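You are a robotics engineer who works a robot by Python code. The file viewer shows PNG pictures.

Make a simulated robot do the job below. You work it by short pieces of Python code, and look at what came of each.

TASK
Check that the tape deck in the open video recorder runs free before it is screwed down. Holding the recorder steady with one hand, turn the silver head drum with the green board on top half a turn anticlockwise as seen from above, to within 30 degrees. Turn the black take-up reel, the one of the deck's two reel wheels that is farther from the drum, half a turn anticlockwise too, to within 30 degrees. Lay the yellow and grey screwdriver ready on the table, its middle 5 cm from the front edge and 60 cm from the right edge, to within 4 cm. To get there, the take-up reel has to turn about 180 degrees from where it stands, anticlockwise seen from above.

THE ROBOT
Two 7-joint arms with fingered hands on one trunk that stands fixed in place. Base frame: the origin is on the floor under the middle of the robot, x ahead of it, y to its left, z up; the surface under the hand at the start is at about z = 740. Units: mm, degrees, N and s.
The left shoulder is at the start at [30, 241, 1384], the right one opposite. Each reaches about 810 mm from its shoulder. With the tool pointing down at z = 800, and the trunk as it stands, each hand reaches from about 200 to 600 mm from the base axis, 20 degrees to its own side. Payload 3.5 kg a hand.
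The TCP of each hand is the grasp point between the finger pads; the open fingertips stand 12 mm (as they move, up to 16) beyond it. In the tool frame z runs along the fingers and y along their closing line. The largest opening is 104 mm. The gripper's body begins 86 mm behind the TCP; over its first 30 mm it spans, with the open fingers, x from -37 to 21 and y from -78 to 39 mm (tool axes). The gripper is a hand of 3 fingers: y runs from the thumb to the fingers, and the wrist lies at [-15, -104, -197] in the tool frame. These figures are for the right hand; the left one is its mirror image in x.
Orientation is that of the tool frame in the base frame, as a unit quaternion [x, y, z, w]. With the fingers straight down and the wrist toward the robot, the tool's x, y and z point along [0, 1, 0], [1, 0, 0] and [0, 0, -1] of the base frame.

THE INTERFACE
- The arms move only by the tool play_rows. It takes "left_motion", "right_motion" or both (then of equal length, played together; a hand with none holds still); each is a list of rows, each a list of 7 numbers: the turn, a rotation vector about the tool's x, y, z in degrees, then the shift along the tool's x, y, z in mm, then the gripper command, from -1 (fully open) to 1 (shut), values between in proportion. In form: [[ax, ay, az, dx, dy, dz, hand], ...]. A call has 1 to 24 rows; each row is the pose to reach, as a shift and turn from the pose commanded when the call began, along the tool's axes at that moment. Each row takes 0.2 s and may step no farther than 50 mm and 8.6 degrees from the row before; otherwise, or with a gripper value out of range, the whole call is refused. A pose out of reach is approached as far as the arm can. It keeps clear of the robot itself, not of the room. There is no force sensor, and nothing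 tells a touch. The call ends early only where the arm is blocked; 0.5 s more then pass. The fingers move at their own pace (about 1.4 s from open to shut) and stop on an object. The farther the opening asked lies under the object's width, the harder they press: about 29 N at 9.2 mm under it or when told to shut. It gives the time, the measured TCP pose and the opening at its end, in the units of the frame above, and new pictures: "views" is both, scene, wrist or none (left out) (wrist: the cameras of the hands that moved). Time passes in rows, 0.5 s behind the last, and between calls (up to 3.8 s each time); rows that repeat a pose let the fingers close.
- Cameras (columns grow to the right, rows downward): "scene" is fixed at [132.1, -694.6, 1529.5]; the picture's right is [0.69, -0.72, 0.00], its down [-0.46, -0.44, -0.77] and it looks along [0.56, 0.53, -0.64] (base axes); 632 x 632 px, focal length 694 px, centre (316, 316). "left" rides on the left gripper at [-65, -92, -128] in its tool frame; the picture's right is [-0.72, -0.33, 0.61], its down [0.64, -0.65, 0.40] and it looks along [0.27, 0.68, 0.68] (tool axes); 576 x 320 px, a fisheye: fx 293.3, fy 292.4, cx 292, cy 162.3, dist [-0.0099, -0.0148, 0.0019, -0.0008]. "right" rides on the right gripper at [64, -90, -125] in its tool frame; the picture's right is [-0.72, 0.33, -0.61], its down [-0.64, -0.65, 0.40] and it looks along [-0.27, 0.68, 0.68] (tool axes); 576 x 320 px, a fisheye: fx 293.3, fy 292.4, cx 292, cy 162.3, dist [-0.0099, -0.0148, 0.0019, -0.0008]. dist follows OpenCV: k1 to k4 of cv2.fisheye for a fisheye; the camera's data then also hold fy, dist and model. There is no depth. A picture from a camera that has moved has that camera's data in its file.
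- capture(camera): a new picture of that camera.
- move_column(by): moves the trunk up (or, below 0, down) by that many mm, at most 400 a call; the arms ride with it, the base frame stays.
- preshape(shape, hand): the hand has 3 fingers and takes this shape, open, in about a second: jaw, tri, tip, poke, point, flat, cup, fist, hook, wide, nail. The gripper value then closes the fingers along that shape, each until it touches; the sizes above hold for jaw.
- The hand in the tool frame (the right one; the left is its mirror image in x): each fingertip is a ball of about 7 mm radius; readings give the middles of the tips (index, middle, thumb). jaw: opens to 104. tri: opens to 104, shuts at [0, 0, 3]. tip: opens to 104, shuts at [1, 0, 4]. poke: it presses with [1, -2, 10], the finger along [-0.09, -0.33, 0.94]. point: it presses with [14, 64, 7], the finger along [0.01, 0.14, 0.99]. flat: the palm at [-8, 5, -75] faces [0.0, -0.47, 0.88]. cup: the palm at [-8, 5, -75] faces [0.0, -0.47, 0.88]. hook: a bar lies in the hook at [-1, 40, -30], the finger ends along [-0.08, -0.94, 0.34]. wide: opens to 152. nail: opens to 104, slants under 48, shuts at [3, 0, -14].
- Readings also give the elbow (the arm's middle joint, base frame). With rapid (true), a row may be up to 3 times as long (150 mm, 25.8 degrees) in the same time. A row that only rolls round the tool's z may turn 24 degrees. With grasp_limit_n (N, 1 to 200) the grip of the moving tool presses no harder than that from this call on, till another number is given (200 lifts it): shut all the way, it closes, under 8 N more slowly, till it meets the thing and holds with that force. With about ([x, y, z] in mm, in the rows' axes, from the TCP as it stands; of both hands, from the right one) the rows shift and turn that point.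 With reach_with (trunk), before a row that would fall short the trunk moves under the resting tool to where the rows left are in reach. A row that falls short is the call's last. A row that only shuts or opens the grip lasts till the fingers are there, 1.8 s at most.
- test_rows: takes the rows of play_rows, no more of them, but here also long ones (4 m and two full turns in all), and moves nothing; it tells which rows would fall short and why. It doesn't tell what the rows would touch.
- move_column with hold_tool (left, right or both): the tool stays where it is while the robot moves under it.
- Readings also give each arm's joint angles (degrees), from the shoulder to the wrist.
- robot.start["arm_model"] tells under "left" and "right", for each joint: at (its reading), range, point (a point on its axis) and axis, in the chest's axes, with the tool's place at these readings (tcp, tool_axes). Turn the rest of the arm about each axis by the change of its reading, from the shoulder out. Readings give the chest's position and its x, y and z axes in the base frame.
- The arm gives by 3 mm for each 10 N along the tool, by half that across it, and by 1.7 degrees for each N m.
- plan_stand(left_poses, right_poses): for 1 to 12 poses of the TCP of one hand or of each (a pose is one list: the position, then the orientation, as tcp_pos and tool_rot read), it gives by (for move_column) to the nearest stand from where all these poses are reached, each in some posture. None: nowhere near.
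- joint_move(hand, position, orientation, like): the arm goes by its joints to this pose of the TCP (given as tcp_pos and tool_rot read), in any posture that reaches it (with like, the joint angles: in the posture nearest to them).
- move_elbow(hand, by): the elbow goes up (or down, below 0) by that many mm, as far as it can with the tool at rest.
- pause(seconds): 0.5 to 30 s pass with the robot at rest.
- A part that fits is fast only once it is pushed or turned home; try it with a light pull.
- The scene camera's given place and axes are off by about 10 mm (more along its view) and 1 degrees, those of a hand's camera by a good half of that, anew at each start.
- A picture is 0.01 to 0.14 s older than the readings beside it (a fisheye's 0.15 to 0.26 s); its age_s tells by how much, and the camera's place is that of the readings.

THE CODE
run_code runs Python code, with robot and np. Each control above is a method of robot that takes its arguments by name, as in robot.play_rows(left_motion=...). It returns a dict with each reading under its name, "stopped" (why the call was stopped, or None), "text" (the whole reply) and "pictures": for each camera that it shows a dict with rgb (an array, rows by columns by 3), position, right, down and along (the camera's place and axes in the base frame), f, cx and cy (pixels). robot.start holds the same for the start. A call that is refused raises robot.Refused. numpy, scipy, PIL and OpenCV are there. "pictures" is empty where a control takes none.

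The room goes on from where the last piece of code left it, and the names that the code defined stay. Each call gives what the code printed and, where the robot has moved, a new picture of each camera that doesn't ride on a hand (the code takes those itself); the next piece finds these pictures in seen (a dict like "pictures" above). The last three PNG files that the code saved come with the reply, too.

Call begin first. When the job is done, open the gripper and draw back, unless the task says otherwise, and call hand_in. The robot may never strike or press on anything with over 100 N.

Request:
begin()

```text
The code runs in /workdir/runs/start0.
t: 0.0
left_tcp_pos: [566.1, 17.6, 1220.3]
left_tool_rot: [0.707, 0.707, 0.0, 0.0]
left_opening: 103.5
left_shape: jaw
left_fingertips: [[-5.4, 57.6, 2.7], [11.9, 59.0, 4.2], [-0.3, -58.8, 2.1]]
left_joint angles: [62.5, -5.0, -36.2, 80.1, 10.2, -102.3, 37.5]
left_elbow: [304.9, 195.7, 1256.8]
right_tcp_pos: [294.6, -359.7, 1078.4]
right_tool_rot: [0.705, 0.709, 0.0, -0.002]
right_opening: 103.5
right_shape: jaw
right_fingertips: [[6.5, 59.1, 3.0], [-11.2, 60.0, 4.1], [-0.3, -58.9, 1.8]]
right_joint angles: [-35.8, 47.9, 27.0, 143.8, 40.4, -72.0, 26.0]
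right_elbow: [-69.0, -473.0, 1215.9]
trunk travel left (down, up): [-478.0, 276.0]
chest position: [10.6, 0.6, 1384.1]
chest axes: [[0.9996, 0.0002, -0.029], [-0.0002, 1.0, 0.0], [0.029, 0.0, 0.9996]]
at 0 s; pictures: scene
```

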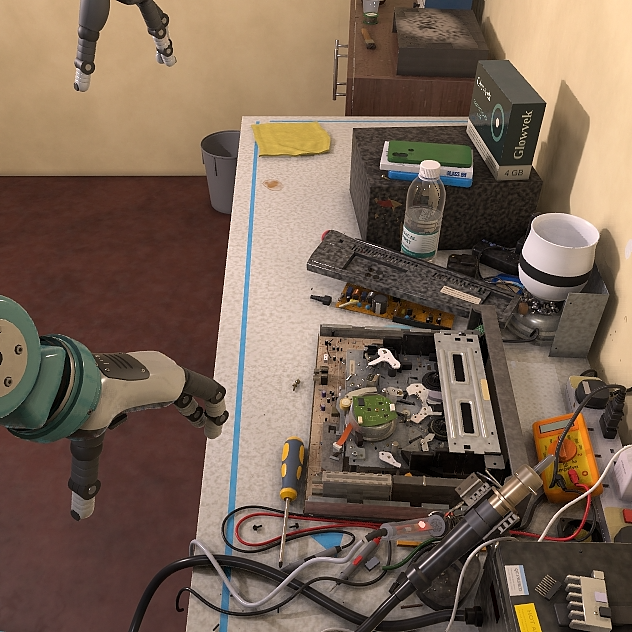

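```python
import numpy as np, cv2, json
from PIL import Image
print(robot.start.keys())
for k,v in robot.start.items():
    if k not in('pictures',): print(k, v)
p=robot.start['pictures']
for k in p: print(k,{a:(b if a!='rgb' else b.shape) for a,b in p[k].items()})
im=p['scene']['rgb']
Image.fromarray(im).crop((260,290,580,590)).resize((1280,1200),Image.LANCZOS).save('a.png')
```

```text
dict_keys(['stopped', 'text', 't', 'left_tcp_pos', 'left_tool_rot', 'left_opening', 'left_shape', 'left_fingertips', 'left_joint angles', 'left_elbow', 'right_tcp_pos', 'right_tool_rot', 'right_opening', 'right_shape', 'right_fingertips', 'right_joint angles', 'right_elbow', 'trunk travel left (down, up)', 'chest position', 'chest axes', 'pictures', 'arm_model'])
stopped None
text t: 0.0
left_tcp_pos: [566.1, 17.6, 1220.3]
left_tool_rot: [0.707, 0.707, 0.0, 0.0]
left_opening: 103.5
left_shape: jaw
left_fingertips: [[-5.4, 57.6, 2.7], [11.9, 59.0, 4.2], [-0.3, -58.8, 2.1]]
left_joint angles: [62.5, -5.0, -36.2, 80.1, 10.2, -102.3, 37.5]
left_elbow: [304.9, 195.7, 1256.8]
right_tcp_pos: [294.6, -359.7, 1078.4]
right_tool_rot: [0.705, 0.709, 0.0, -0.002]
right_opening: 103.5
right_shape: jaw
right_fingertips: [[6.5, 59.1, 3.0], [-11.2, 60.0, 4.1], [-0.3, -58.9, 1.8]]
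right_joint angles: [-35.8, 47.9, 27.0, 143.8, 40.4, -72.0, 26.0]
right_elbow: [-69.0, -473.0, 1215.9]
trunk travel left (down, up): [-478.0, 276.0]
chest position: [10.6, 0.6, 1384.1]
chest axes: [[0.9996, 0.0002, -0.029], [-0.0002, 1.0, 0.0], [0.029, 0.0, 0.9996]]
t 0.0
left_tcp_pos [566.1, 17.6, 1220.3]
left_tool_rot [0.707, 0.707, 0.0, 0.0]
left_opening 103.5
left_shape jaw
left_fingertips [[-5.4, 57.6, 2.7], [11.9, 59.0, 4.2], [-0.3, -58.8, 2.1]]
left_joint angles [62.5, -5.0, -36.2, 80.1, 10.2, -102.3, 37.5]
left_elbow [304.9, 195.7, 1256.8]
right_tcp_pos [294.6, -359.7, 1078.4]
right_tool_rot [0.705, 0.709, 0.0, -0.002]
right_opening 103.5
right_shape jaw
right_fingertips [[6.5, 59.1, 3.0], [-11.2, 60.0, 4.1], [-0.3, -58.9, 1.8]]
right_joint angles [-35.8, 47.9, 27.0, 143.8, 40.4, -72.0, 26.0]
right_elbow [-69.0, -473.0, 1215.9]
trunk travel left (down, up) [-478.0, 276.0]
chest position [10.6, 0.6, 1384.1]
chest axes [[0.9996, 0.0002, -0.029], [-0.0002, 1.0, 0.0], [0.029, 0.0, 0.9996]]
arm_model {'left': {'at': [62.54, -5.04, -36.17, 80.12, 10.25, -102.27, 37.47], 'range': [[-66.0, 170.0], [-23.0, 147.0], [-147.0, 147.0], [2.0, 144.0], [-164.0, 164.0], [-115.0, 115.0], [-172.0, 172.0]], 'point': [[20.0, 173.5, 0.0], [20.0, 240.5, 0.0], [100.0, 232.6, -41.6], [296.0, 197.1, -117.3], [361.5, 144.6, -76.0], [451.1, 32.1, 47.2], [485.4, 32.1, 4.2]], 'axis': [[0.0, -1.0, 0.0], [0.4611, 0.0, 0.8873], [-0.8839, 0.0879, 0.4593], [-0.3351, -0.8041, -0.491], [-0.4731, 0.5943, -0.6504], [-0.4747, -0.7938, -0.3801], [-0.6247, -0.0003, 0.7809]], 'slides': [False, False, False, False, False, False, False], 'tcp': [561.2, 17.0, -147.0], 'tool_axes': [[-0.0004, 1.0, 0.0001], [0.9996, 0.0004, 0.029], [0.029, 0.0001, -0.9996]]}, 'right': {'at': [-35.79, 47.89, 26.97, 143.81, 40.39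, -72.02, 26.03], 'range': [[-66.0, 170.0], [-23.0, 147.0], [-147.0, 147.0], [2.0, 144.0], [-164.0, 164.0], [-115.0, 115.0], [-172.0, 172.0]], 'point': [[20.0, -173.5, 0.0], [20.0, -240.5, 0.0], [-15.5, -307.6, -49.2], [-71.9, -473.0, -171.2], [19.4, -455.3, -160.1], [182.1, -375.9, -104.8], [216.4, -375.8, -147.8]], 'axis': [[0.0, -1.0, 0.0], [-0.8112, 0.0, 0.5848], [-0.3922, -0.7418, -0.544], [0.0188, -0.5977, 0.8015], [0.8595, 0.4191, 0.2924], [0.3452, -0.8981, 0.2725], [0.6237, 0.0026, -0.7816]], 'slides': [False, False, False, False, False, False, False], 'tcp': [291.9, -360.3, -299.0], 'tool_axes': [[-0.0025, 1.0, 0.0014], [0.9996, 0.0024, 0.0277], [0.0277, 0.0014, -0.9996]]}}
scene {'position': array([ 132.1, -694.6, 1529.5]), 'right': array([ 0.689 , -0.7247,  0.    ]), 'down': array([-0.4636, -0.4408, -0.7686]), 'along': array([ 0.557 ,  0.5296, -0.6397]), 'f': 693.7, 'cx': 316.0, 'cy': 316.0, 'age_s': 0.095, 'rgb': (632, 632, 3)}
right {'position': array([ 203.9, -297.1, 1201.2]), 'right': array([ 0.3292, -0.7188,  0.6124]), 'down': array([-0.6514, -0.6424, -0.4038]), 'along': array([ 0.6836, -0.2659, -0.6796]), 'f': 293.3, 'cx': 292.0, 'cy': 162.3, 'fy': 292.4, 'dist': array([-0.0099, -0.0148,  0.0019, -0.0008]), 'model': 'fisheye', 'age_s': 0.215, 'rgb': (320, 576, 3)}
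left {'position': array([ 474.2,  -48.8, 1351. ]), 'right': array([-0.3269, -0.7186, -0.6138]), 'down': array([-0.6521,  0.6416, -0.4039]), 'along': array([ 0.684 ,  0.2682, -0.6784]), 'f': 293.3, 'cx': 292.0, 'cy': 162.3, 'fy': 292.4, 'dist': array([-0.0099, -0.0148,  0.0019, -0.0008]), 'model': 'fisheye', 'age_s': 0.22, 'rgb': (320, 576, 3)}
at 0 s; pictures: a.png
```

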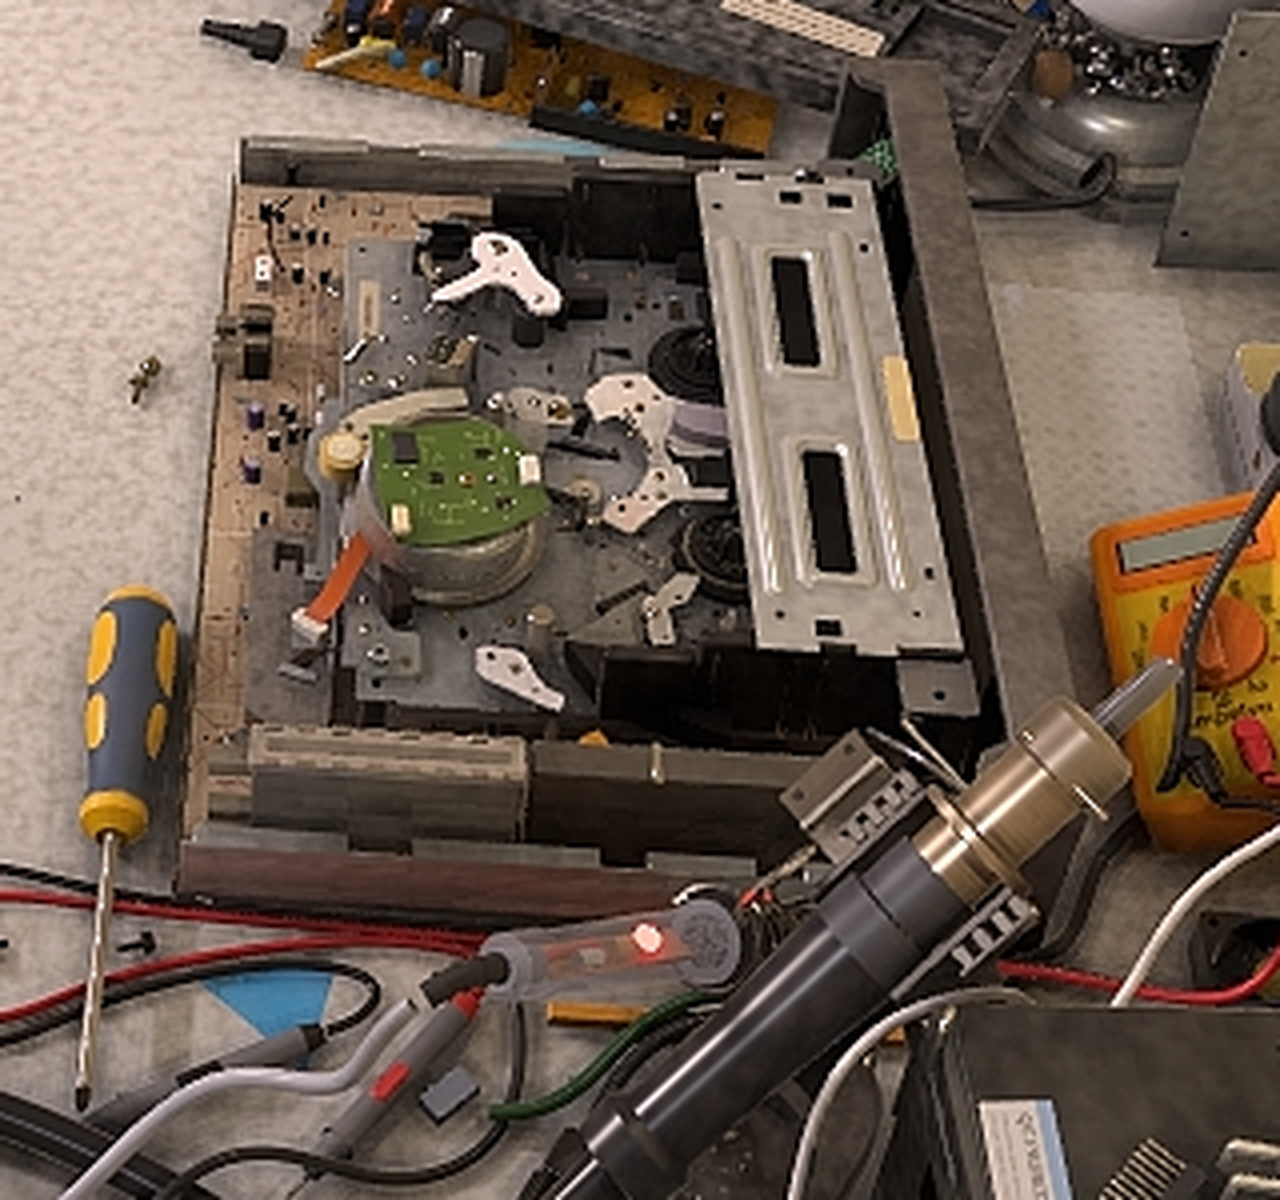

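```python
from scipy.spatial.transform import Rotation as R
np.set_printoptions(precision=1,suppress=True,linewidth=150)
def ray(c,u,v):
    if 'dist' in c and c.get('model')=='fisheye':
        K=np.array([[c['f'],0,c['cx']],[0,c['fy'],c['cy']],[0,0,1.]])
        x,y=cv2.fisheye.undistortPoints(np.array([[[u,v]]],float),K,np.array(c['dist'],float))[0,0]
    else:
        x,y=(u-c['cx'])/c['f'],(v-c['cy'])/c['f']
    d=x*np.array(c['right'])+y*np.array(c['down'])+np.array(c['along'])
    return d/np.linalg.norm(d)
def onz(c,u,v,z):
    d=ray(c,u,v);o=np.array(c['position']);return o+d*(z-o[2])/d[2]
def proj(c,P):
    P=np.atleast_2d(np.array(P,float))-np.array(c['position'])
    X=np.stack([P@c['right'],P@c['down'],P@c['along']],1)
    if c.get('model')=='fisheye':
        r=np.hypot(X[:,0],X[:,1]);th=np.arctan2(r,X[:,2]);k=c['dist']
        td=th*(1+k[0]*th**2+k[1]*th**4+k[2]*th**6+k[3]*th**8)
        return np.stack([c['cx']+c['f']*td*X[:,0]/r,c['cy']+c['fy']*td*X[:,1]/r],1)
    return np.stack([c['cx']+c['f']*X[:,0]/X[:,2],c['cy']+c['f']*X[:,1]/X[:,2]],1)
def tri(obs):
    A=np.zeros((3,3));b=np.zeros(3)
    for c,u,v in obs:
        d=ray(c,u,v);M=np.eye(3)-np.outer(d,d);A+=M;b+=M@c['position']
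    P=np.linalg.solve(A,b)
    return P,[float(np.round(np.linalg.norm(np.cross(P-c['position'],ray(c,u,v))),1)) for c,u,v in obs]
def show(c,name,box=None,s=2):
    im=Image.fromarray(c['rgb'])
    if box: im=im.crop(box)
    im.resize((int(im.width*s),int(im.height*s)),Image.LANCZOS).save(name)
S0=robot.start['pictures']['scene']
for n,(u,v) in dict(far_left_corner=(243,117),front_mid=(218,385),front_near=(186,630),rec_fl=(319,338),rec_fr=(304,513),sd_h=(293,440),sd_tip=(280,566),wall=(590,360),faredge=(465,118)).items():
    print(n,onz(S0,u,v,740))
print('drum',onz(S0,375,410,810),'reel1',onz(S0,433,380,780),'reel2',onz(S0,442,427,780))
show(robot.start['pictures']['left'],'l.png');show(robot.start['pictures']['right'],'r.png');show(S0,'s.png')
```

```text
far_left_corner [1295.   684.6  740. ]
front_mid [588.  -46.2 740. ]
front_near [ 306.4 -322.2  740. ]
rec_fl [780.4 -85.3 740. ]
rec_fr [ 512.5 -310.9  740. ]
sd_h [ 590.6 -212.2  740. ]
sd_tip [ 437.1 -342.9  740. ]
wall [1049.2 -447.6  740. ]
faredge [1704.8  244.1  740. ]
drum [ 666.8 -299.7  810. ] reel1 [ 797.  -307.8  780. ] reel2 [ 729.6 -372.8  780. ]
at 0 s; pictures: l.png, r.png, s.png
```

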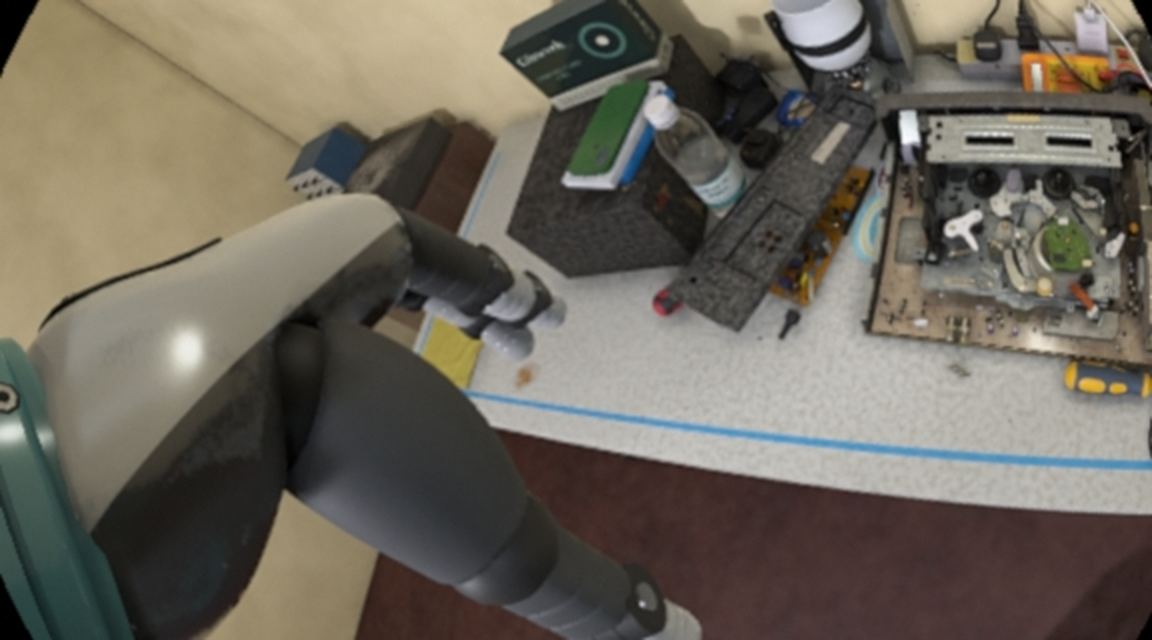

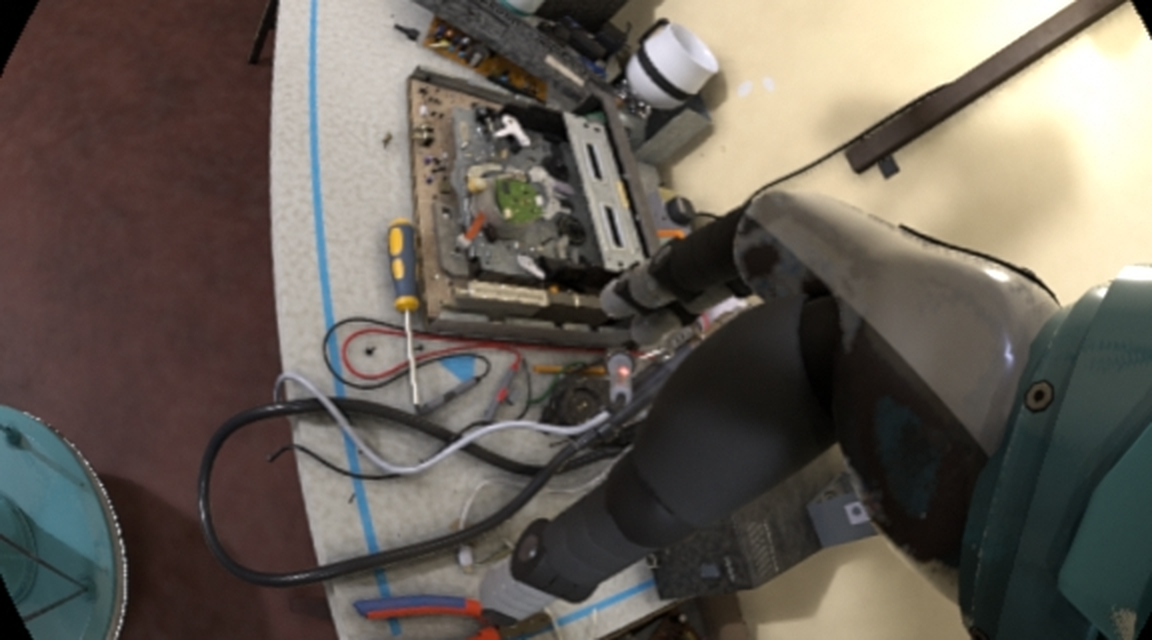

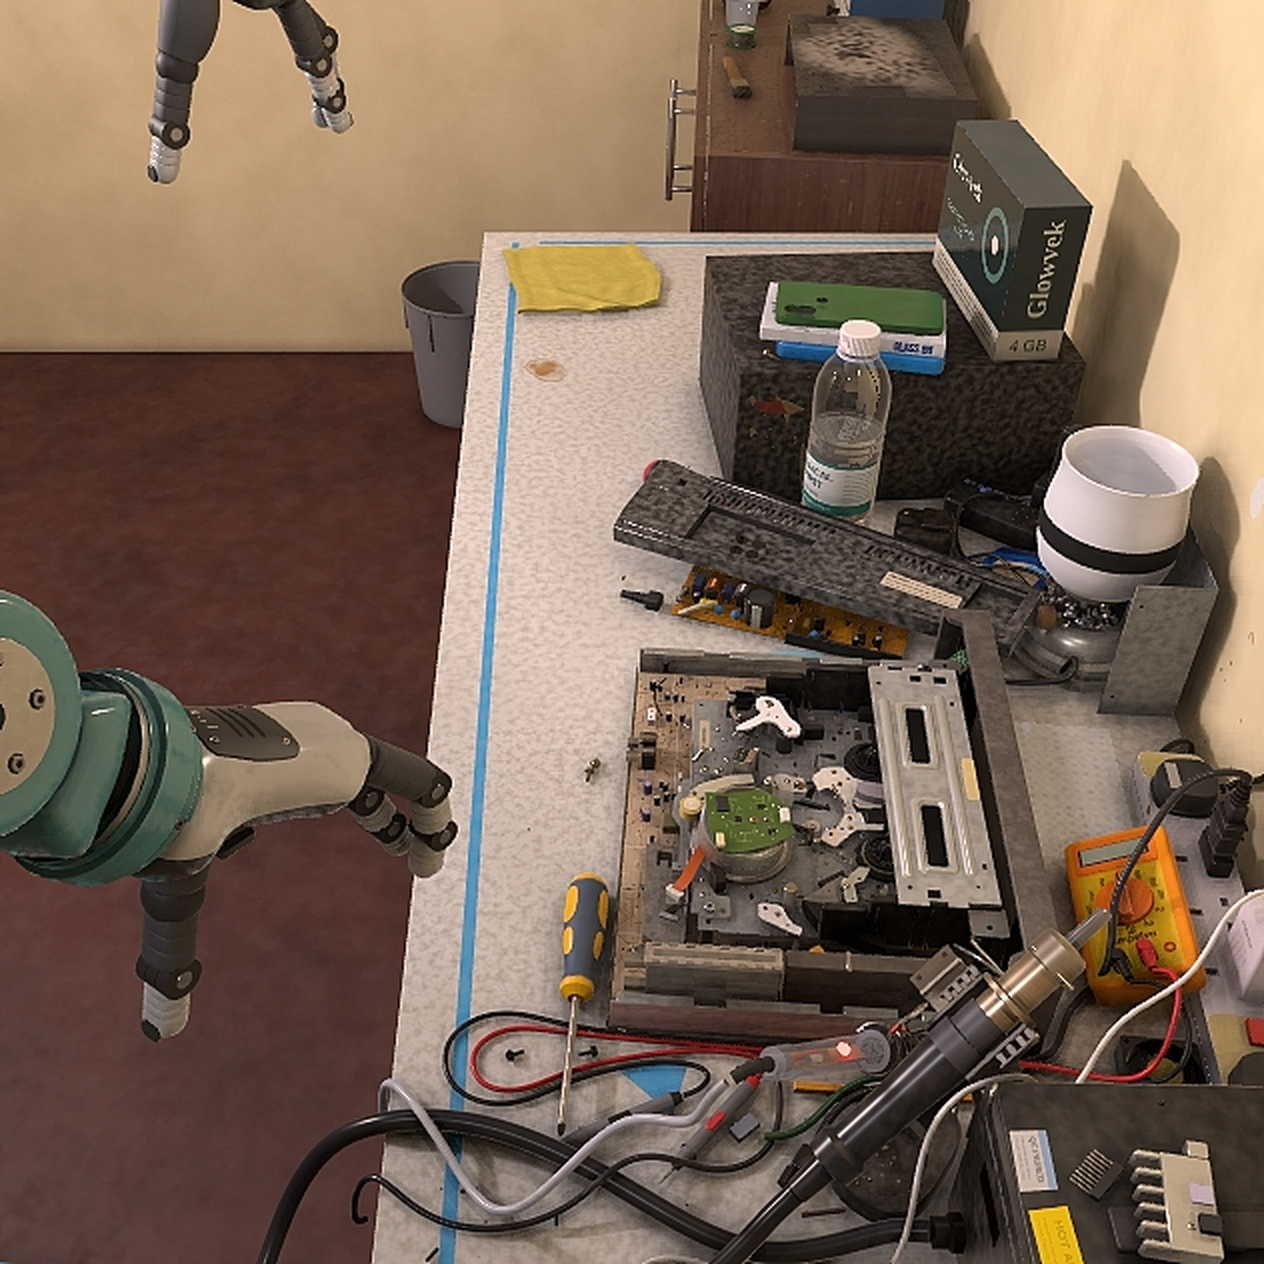

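```python
L0=robot.start['pictures']['left'];R0=robot.start['pictures']['right']
show(L0,'l.png',(420,20,576,220),6);show(R0,'r.png',(180,20,360,220),6)
print('drum',tri([(S0,375,410),(L0,533,122.5),(R0,259,100)]))
print('screw',tri([(S0,296,385),(L0,479,185),(R0,193.5,70)]))
print('sd end',tri([(S0,294,441),(L0,534,188),(R0,200,111)]))
print('white',tri([(S0,385,352),(L0,467,115),(R0,253,60)]))
for n,c,pts in [('R edge',R0,[(136,100),(140,180),(150,245),(168,315),(138,20)]),('L edge',L0,[(250,215),(400,244),(570,257)]),('R tape',R0,[(285,306),(325,292)])]:
    for u,v in pts: print(n,onz(c,u,v,740))
```

```text
drum (array([ 651.7, -315.2,  828. ]), [4.9, 3.1, 7.2])
screw (array([ 661.6, -159.9,  759.6]), [9.2, 5.8, 12.9])
sd end (array([ 572.5, -240.6,  773.1]), [5.7, 5.1, 9.7])
white (array([ 778. , -238.8,  802.2]), [9.2, 6.8, 12.6])
R edge [ 515.4 -140.8  740. ]
R edge [ 400.6 -252.   740. ]
R edge [ 323.7 -328.8  740. ]
R edge [ 244.8 -409.9  740. ]
R edge [680.3  25.8 740. ]
L edge [1038.1  403.5  740. ]
L edge [682.8  54.1 740. ]
L edge [ 415.5 -218.3  740. ]
R tape [ 368.1 -596.5  740. ]
R tape [ 441.6 -678.8  740. ]
at 0 s; pictures: l.png, r.png
```

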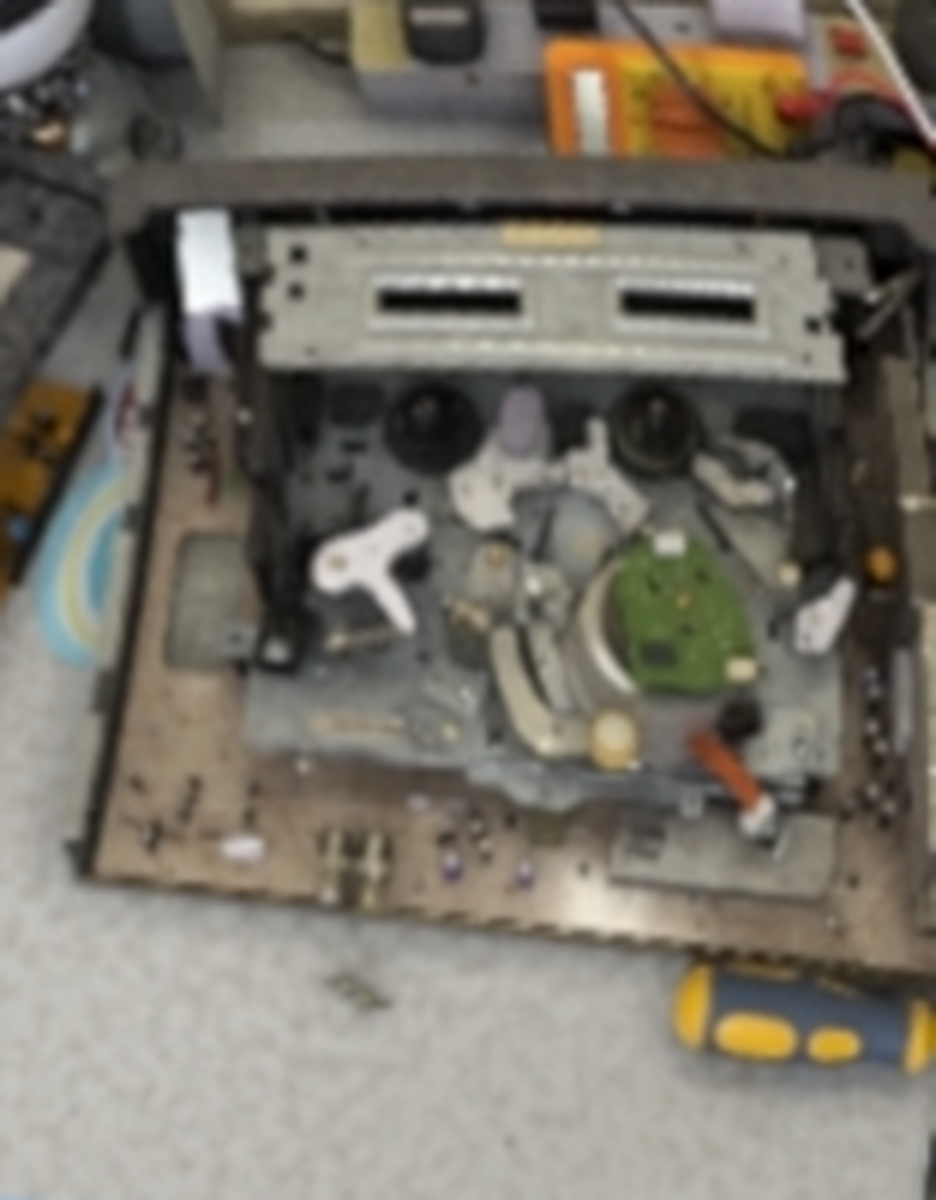

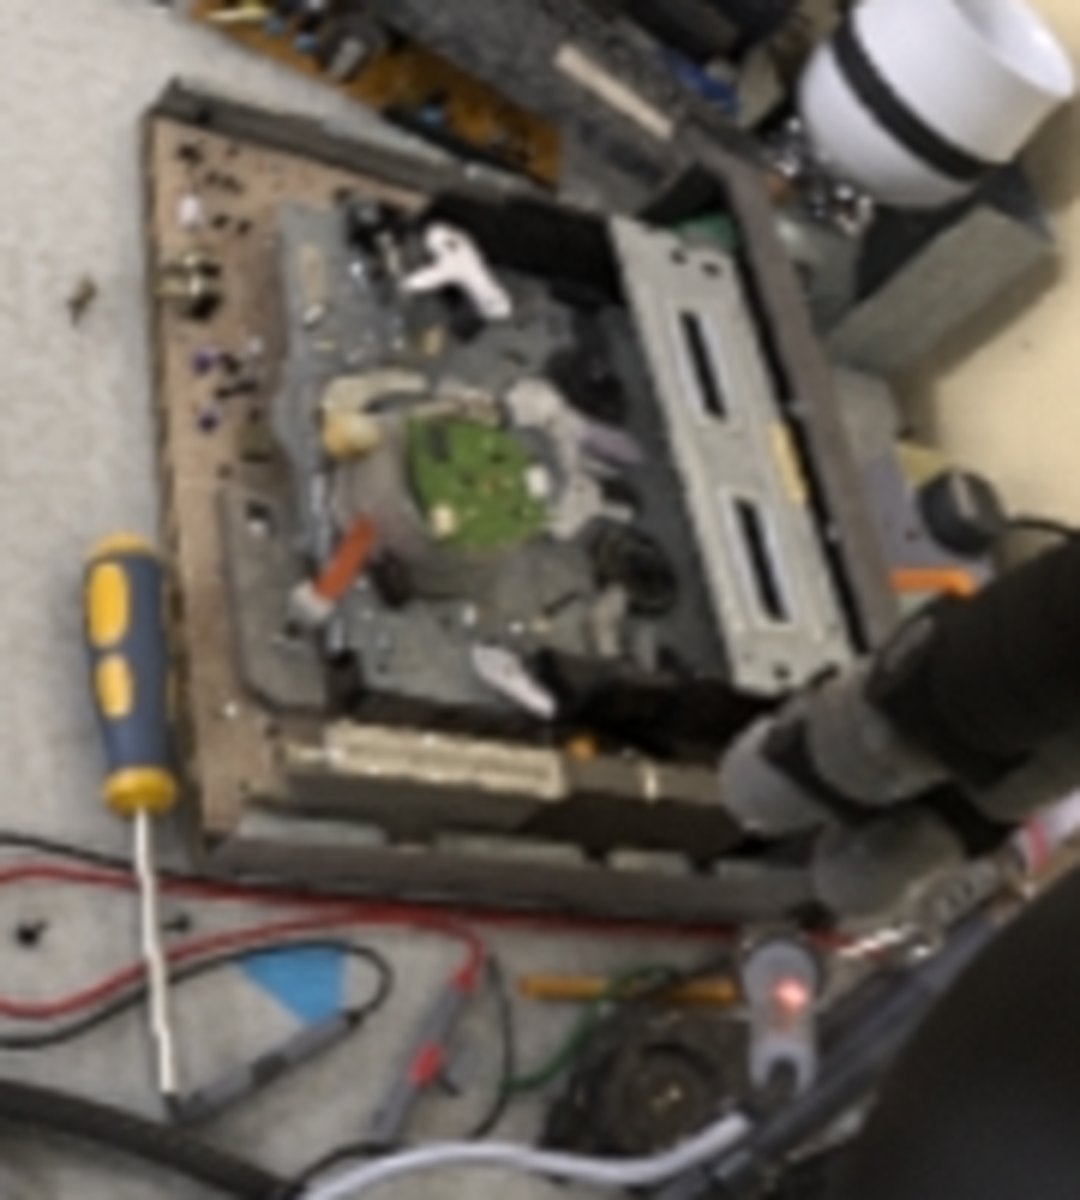

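```python
s2=np.sqrt(.5)
def W(a,b,z): return np.array([(a+b)*s2,(a-b)*s2,z])
def T(P): P=np.array(P,float); return np.stack([(P[...,0]+P[...,1])*s2,(P[...,0]-P[...,1])*s2,P[...,2]],-1)
DOWN=R.from_matrix(np.array([[0,1,0],[1,0,0],[0,0,-1.]]).T)
def ori(yaw,pitch=0,roll=0):
    # yaw: heading of tool y in base; pitch>0: fingers lean forward (z toward heading)
    return R.from_euler('z',yaw,degrees=True)*R.from_euler('y',-pitch,degrees=True)*R.from_euler('x',roll,degrees=True)*DOWN
def P7(p,r): return [float(x) for x in p]+[float(x) for x in r.as_quat()]
st=dict(robot.start)
def ps(l=None,r=None):
    kw={}
    if l: kw['left_poses']=[P7(*x) for x in l]
    if r: kw['right_poses']=[P7(*x) for x in r]
    return robot.plan_stand(**kw)['text']
print(ps(r=[([652,-315,820],ori(0))]))
print(ps(r=[([790,-310,790],ori(-20))]))
print(ps(r=[([790,-310,790],ori(-45,20))]))
print(ps(l=[([800,-105,770],ori(-45,0))]))
print(ps(l=[([800,-105,770],ori(45,0))]))
print(ps(l=[([800,-105,770],ori(-135,0))]))
print(ps(l=[([790,-310,790],ori(-45,20))]))
```

```text
by: -300.0
by: -400.0
by: -400.0
by: None
by: None
by: None
by: None
at 0 s; pictures: scene
```

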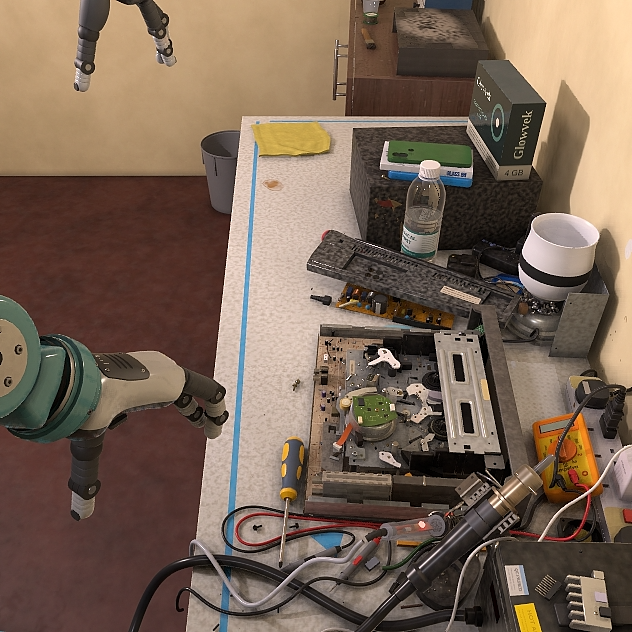

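```python
for p in [W(470,620,770),W(400,615,770),W(340,615,770),W(400,505,760),W(480,660,780)]:
    for yaw,pitch in [(-45,0),(-20,0),(-20,20),(-45,25),(-70,20),(0,20)]:
        print(T(p),yaw,pitch,ps(l=[(p,ori(yaw,pitch))]))
```

```text
[470. 620. 770.] -45 0 by: None
[470. 620. 770.] -20 0 by: None
[470. 620. 770.] -20 20 by: -400.0
[470. 620. 770.] -45 25 by: -400.0
[470. 620. 770.] -70 20 by: None
[470. 620. 770.] 0 20 by: None
[400. 615. 770.] -45 0 by: None
[400. 615. 770.] -20 0 by: None
[400. 615. 770.] -20 20 by: -400.0
[400. 615. 770.] -45 25 by: -400.0
[400. 615. 770.] -70 20 by: None
[400. 615. 770.] 0 20 by: None
[340. 615. 770.] -45 0 by: None
[340. 615. 770.] -20 0 by: None
[340. 615. 770.] -20 20 by: -400.0
[340. 615. 770.] -45 25 by: -400.0
[340. 615. 770.] -70 20 by: None
[340. 615. 770.] 0 20 by: None
[400. 505. 760.] -45 0 by: -400.0
[400. 505. 760.] -20 0 by: -400.0
[400. 505. 760.] -20 20 by: -400.0
[400. 505. 760.] -45 25 by: -400.0
[400. 505. 760.] -70 20 by: -400.0
[400. 505. 760.] 0 20 by: -400.0
[480. 660. 780.] -45 0 by: None
[480. 660. 780.] -20 0 by: None
[480. 660. 780.] -20 20 by: None
[480. 660. 780.] -45 25 by: None
[480. 660. 780.] -70 20 by: None
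[480. 660. 780.] 0 20 by: None
at 0 s; pictures: scene
```

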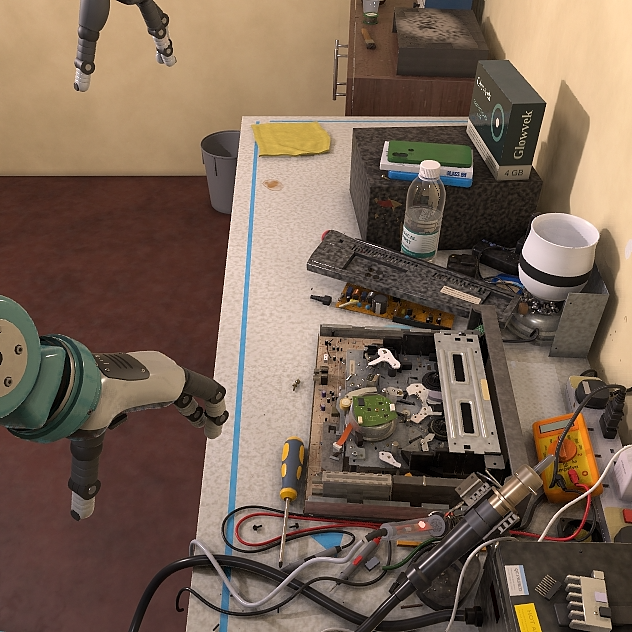

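```python
from scipy.spatial.transform import Slerp
cmd={};grip={'left':-1.,'right':-1.}
def meas(h): return np.array(st[h+'_tcp_pos'],float),R.from_quat(st[h+'_tool_rot'])
def sync(h=None):
    for k in ([h] if h else ['left','right']): cmd[k]=meas(k)
sync()
def upd(r):
    for k,v in r.items():
        if k!='pictures': st[k]=v
    return r
def rel(h,p,r,g):
    p0,r0=cmd[h]
    return [float(x) for x in (r0.inv()*r).as_rotvec(degrees=True)]+[float(x) for x in r0.inv().apply(np.array(p,float)-p0)]+[float(g)]
def interp(p0,r0,p1,r1,step=30,astep=6):
    p0=np.array(p0,float);p1=np.array(p1,float)
    n=max(1,int(np.ceil(max(np.linalg.norm(p1-p0)/step,np.degrees((r0.inv()*r1).magnitude())/astep)-1e-6)))
    sl=Slerp([0,1],R.concatenate([r0,r1]))
    return [(p0+(p1-p0)*i/n,sl(i/n)) for i in range(1,n+1)]
def report(h):
    p,r=meas(h);pc,rc=cmd[h]
    print(h,'T',T(p),'err(T)',T(p-pc),'aerr %.1f'%np.degrees((rc.inv()*r).magnitude()),'open',st[h+'_opening'],'q',np.array(st[h+'_joint angles']),'elbowT',T(st[h+'_elbow']))
def play(h,poses,g=None,quiet=False,**kw):
    if g is None: g=grip[h]
    gs=list(g) if hasattr(g,'__len__') else [g]*len(poses)
    for i in range(0,len(poses),24):
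        ch=poses[i:i+24]
        rows=[rel(h,p,r,gg) for (p,r),gg in zip(ch,gs[i:i+24])]
        res=upd(robot.play_rows(**{h+'_motion':rows},**kw))
        cmd[h]=(np.array(ch[-1][0],float),ch[-1][1]);grip[h]=gs[i:i+24][-1]
        if res['stopped'] or 'short' in res['text']:
            print('STOP',res['stopped'],res['text']);report(h);sync(h);return False
    if not quiet: report(h)
    return True
def go(h,p,r=None,g=None,step=30,astep=6,**kw):
    if r is None: r=cmd[h][1]
    return play(h,interp(*cmd[h],p,r,step,astep),g,**kw)
def test(h,poses):
    return robot.test_rows(**{h+'_motion':[rel(h,p,r,grip[h]) for p,r in poses]})['text']
pics={}
def cap(h,name,s=2,save=True):
    c=robot.capture(camera=h)['pictures'][h]
    if h!='scene': c['tcp']=meas(h)
    pics[name]=c
    if save: show(c,name+'.png',s=s)
    return c
print(test('right',[(np.array([400,-330,1180.]),ori(-20,-10))]))
print(test('right',[(np.array([400,-330,1180.]),ori(-20,-10)),(np.array([400,-330,1180.]),ori(-70,-20))]))
```

```text
every row is in reach
right fingertips at the last pose, as now bent (base frame): [[454.0, -345.0, 1166.0], [449.0, -361.0, 1165.0], [344.0, -311.0, 1187.0]]
every row is in reach
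right fingertips at the last pose, as now bent (base frame): [[423.0, -379.0, 1156.0], [407.0, -385.0, 1155.0], [380.0, -278.0, 1197.0]]
at 0 s; pictures: scene
```

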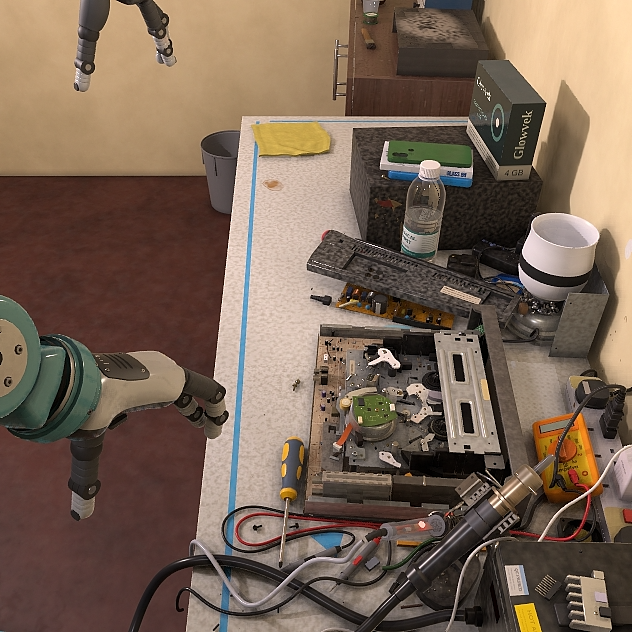

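```python
go('right',[400,-330,1150],ori(-20,-15)); cap('right','r1')
go('right',[380,-380,1150],ori(-75,-20)); cap('right','r2')
```

```text
right T [  47.3  515.4 1149.2] err(T) [-2.2 -0.8 -0.8] aerr 0.3 open 103.5 q [  33.9   55.8  -21.6  122.8   51.6 -106.5   56.8] elbowT [-237.1  446.8 1247.7]
right T [  -1.   538.4 1149.6] err(T) [-1.   1.  -0.4] aerr 0.5 open 103.5 q [  49.    69.9  -42.7  118.8   64.9 -109.3  113.1] elbowT [-271.1  460.8 1318.5]
at 4 s; pictures: scene, r1.png, r2.png
```

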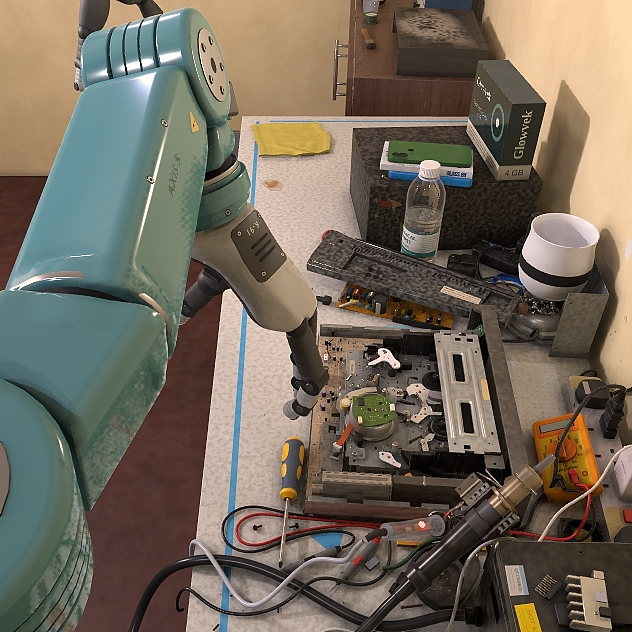

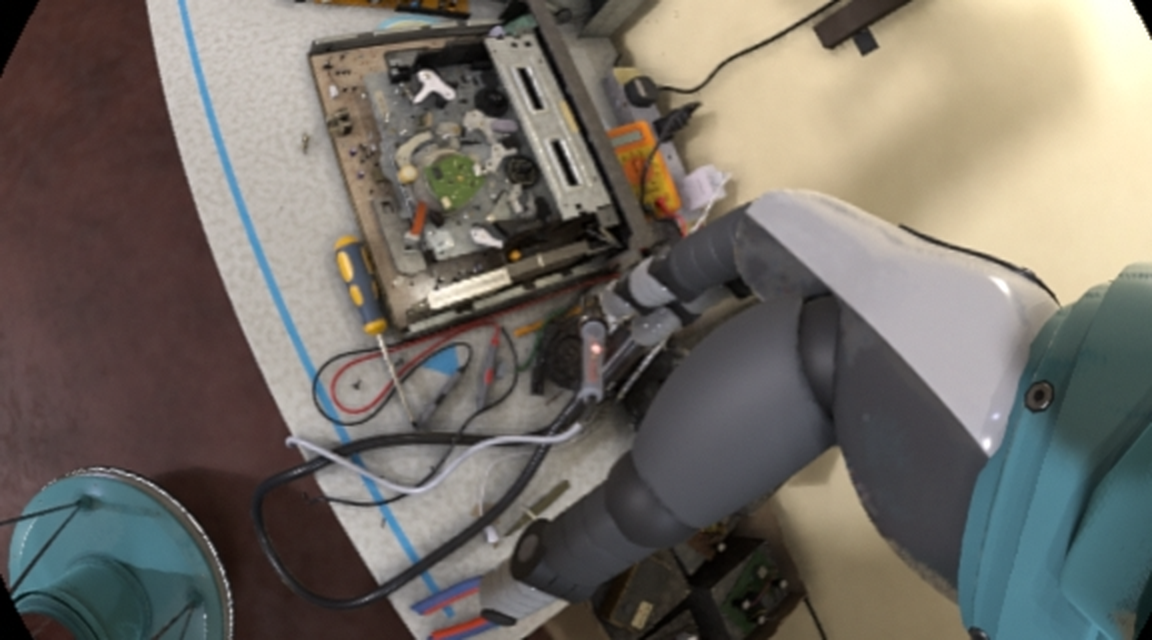

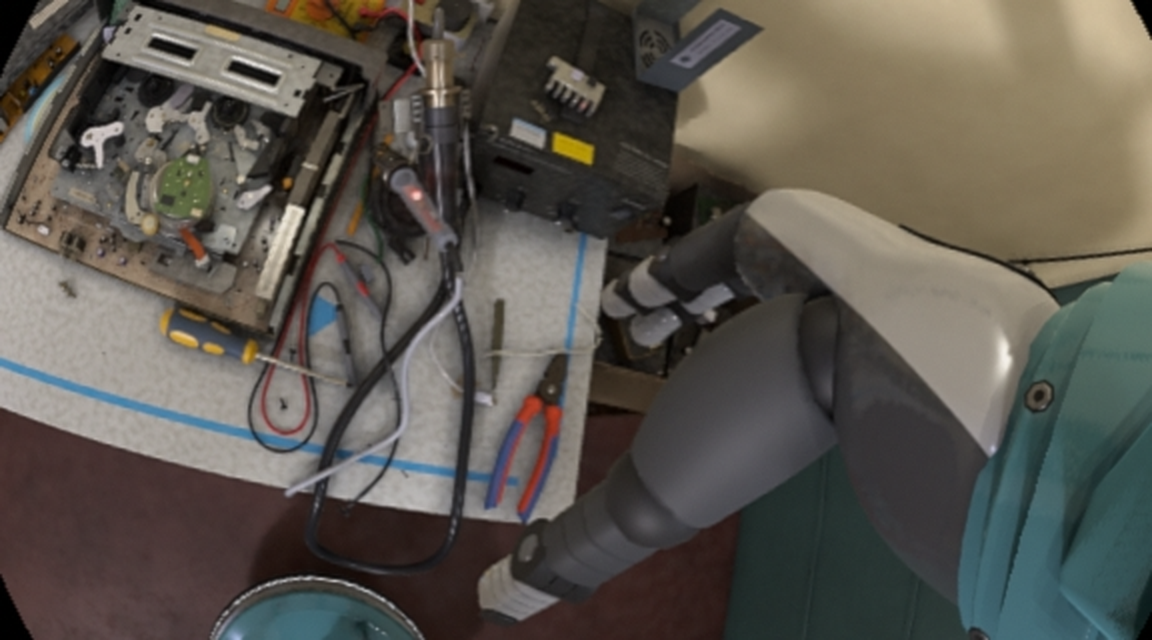

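```python
r1=pics['r1'];r2=pics['r2']
for u,v in [(604,260),(592,380),(577,500),(0,408),(150,455),(400,508)]: print(T(onz(r2,u/2,v/2,740)))
print('drum',*(lambda x:(T(x[0]),x[1]))(tri([(R0,259,100),(r1,228,90),(r2,93,93)])))
def tt(*obs):
    P,e=tri(obs);return T(P),e
print('screw',tt((R0,193.5,70),(r1,152.5,71),(r2,33.5,144.5)))
print('black screw',tt((R0,185,175.5),(r1,178.5,192.5),(r2,141.5,202)))
print('led',tt((R0,311.5,185.5),(r1,298,174.5),(r2,208,97.5),(S0,422,524)))
print('nozzle',tt((r2,220,3),(S0,553,457)))
print('reel',tt((r1,245,50),(r2,77,45),(L0,492,90)))
print('reel2',tt((r1,260,84),(r2,115,56),(L0,529,90)))
```

```text
[-224.6  754.8  740. ]
[-221.   616.8  740. ]
[-214.6  486.5  740. ]
[398.2 487.9 740. ]
[216.5 480.6 740. ]
[-28.7 466.5 740. ]
drum [224.8 696.1 825.9] [11.4, 7.8, 17.8]
screw (array([350.9, 604.1, 741. ]), [10.5, 6.9, 17.1])
black screw (array([100.6, 544.9, 754.6]), [6.9, 4.8, 9.8])
led (array([ 29.6, 710.7, 879. ]), [8.2, 9.0, 13.6, 1.3])
nozzle (array([ 44.7, 833.8, 966. ]), [4.0, 4.0])
reel (array([329.5, 833.5, 738.3]), [17.0, 17.3, 1.9])
reel2 (array([229.6, 817.7, 751.5]), [17.1, 18.6, 1.8])
at 4 s; pictures: none, as the robot has not moved
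```

```python
upd(robot.pause(seconds=1.0));report('right')
c=cap('right','r2b')
for k in ['position','right','down','along','age_s']: print(k,np.round(r2[k],4).tolist(),np.round(c[k],4).tolist())
g1=cv2.cvtColor(r2['rgb'],cv2.COLOR_RGB2GRAY).astype(np.float32);g2=cv2.cvtColor(c['rgb'],cv2.COLOR_RGB2GRAY).astype(np.float32)
print(cv2.phaseCorrelate(g1[:250,:250],g2[:250,:250]))
for cc in (R0,r1,r2,c):
    p,r=cc.get('tcp',(np.array(robot.start['right_tcp_pos']),R.from_quat(robot.start['right_tool_rot'])))
    print(r.inv().apply(cc['position']-p),np.round(r.inv().apply(cc['along']),3).tolist(),np.round(r.inv().apply(cc['right']),3).tolist())
print(st['chest position'])
```

```text
right T [  -0.6  538.1 1149.5] err(T) [-0.6  0.7 -0.5] aerr 0.4 open 103.5 q [  49.    69.8  -42.7  118.8   64.8 -109.3  113. ] elbowT [-271.1  460.8 1318.5]
position [429.9, -325.4, 1294.7] [430.3, -324.8, 1294.9]
right [-0.5675, -0.6795, 0.465] [-0.5657, -0.6806, 0.4656]
down [-0.8089, 0.5653, -0.1613] [-0.8102, 0.5639, -0.1601]
along [-0.1533, -0.4678, -0.8705] [-0.1536, -0.4678, -0.8704]
age_s 0.227 0.231
((0.16617124140884698, 0.40384451345343564), 0.09557929455566407)
[  63.5  -90.7 -122.4] [-0.272, 0.684, 0.677] [-0.719, 0.323, -0.615]
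[  63.1  -88.8 -123.3] [-0.27, 0.684, 0.677] [-0.717, 0.326, -0.616]
[  62.9  -88.3 -122.1] [-0.269, 0.685, 0.677] [-0.718, 0.326, -0.615]
[  63.   -88.2 -122.7] [-0.269, 0.683, 0.679] [-0.719, 0.327, -0.613]
[10.7, 0.6, 1383.7]
at 5 s; pictures: scene, r2b.png
```

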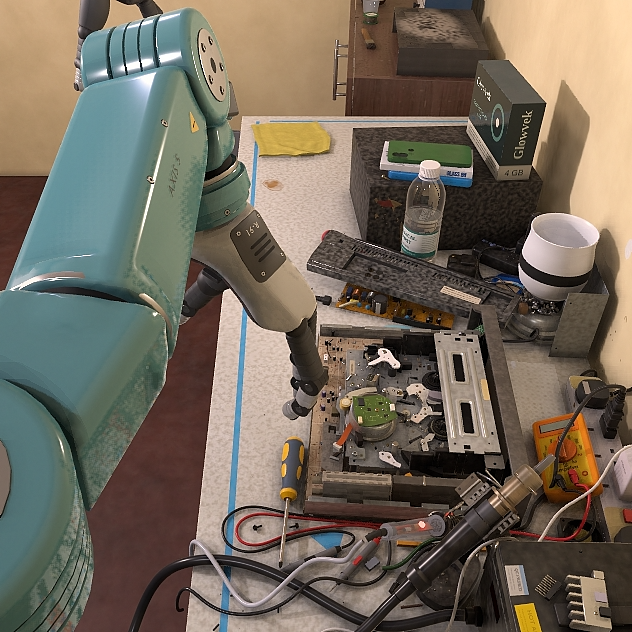

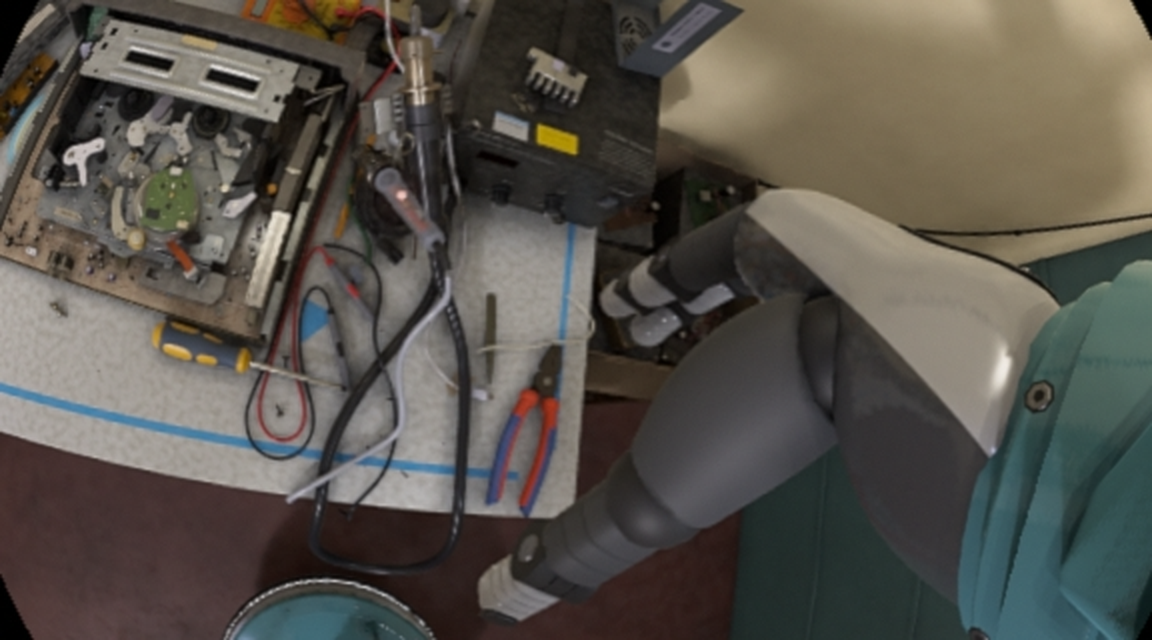

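```python
def cap(h,name,s=2,save=True,wait=0.6):
    if wait: upd(robot.pause(seconds=wait))
    c=robot.capture(camera=h)['pictures'][h]
    if h!='scene': c['tcp']=meas(h);c['hand']=h
    pics[name]=c
    if save: show(c,name+'.png',s=s)
    return c
del pics['r1'],pics['r2']
pics['r2b']['hand']='right'
R0['tcp']=(np.array(robot.start['right_tcp_pos']),R.from_quat(robot.start['right_tool_rot']));R0['hand']='right';pics['R0']=R0
L0['tcp']=(np.array(robot.start['left_tcp_pos']),R.from_quat(robot.start['left_tool_rot']));L0['hand']='left';pics['L0']=L0
pics['S0']=S0
go('right',W(100,540,1120),ori(-45,-15)); cap('right','r3')
go('right',W(150,540,1080),ori(-10,-5)); cap('right','r4')
go('left',W(480,420,1120),ori(-25,0)); cap('left','l1')
```

```text
right T [  97.1  539.2 1118.3] err(T) [-2.9 -0.8 -1.7] aerr 0.3 open 103.5 q [  55.2   53.5  -52.2  109.9   49.8 -103.2   87.3] elbowT [-189.6  472.1 1280.8]
right T [ 148.2  541.2 1079.2] err(T) [-1.8  1.2 -0.8] aerr 0.3 open 103.5 q [ 51.8  53.2 -57.9 109.4  40.5 -78.9  59.7] elbowT [-194.9  465.1 1265.4]
left T [ 481.3  421.5 1121.4] err(T) [1.3 1.5 1.4] aerr 0.3 open 103.8 q [ 64.    1.5 -40.   54.8  32.5 -69.4   7.3] elbowT [ 382.    56.3 1263.4]
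at 12 s; pictures: scene, r3.png, r4.png, l1.png
```

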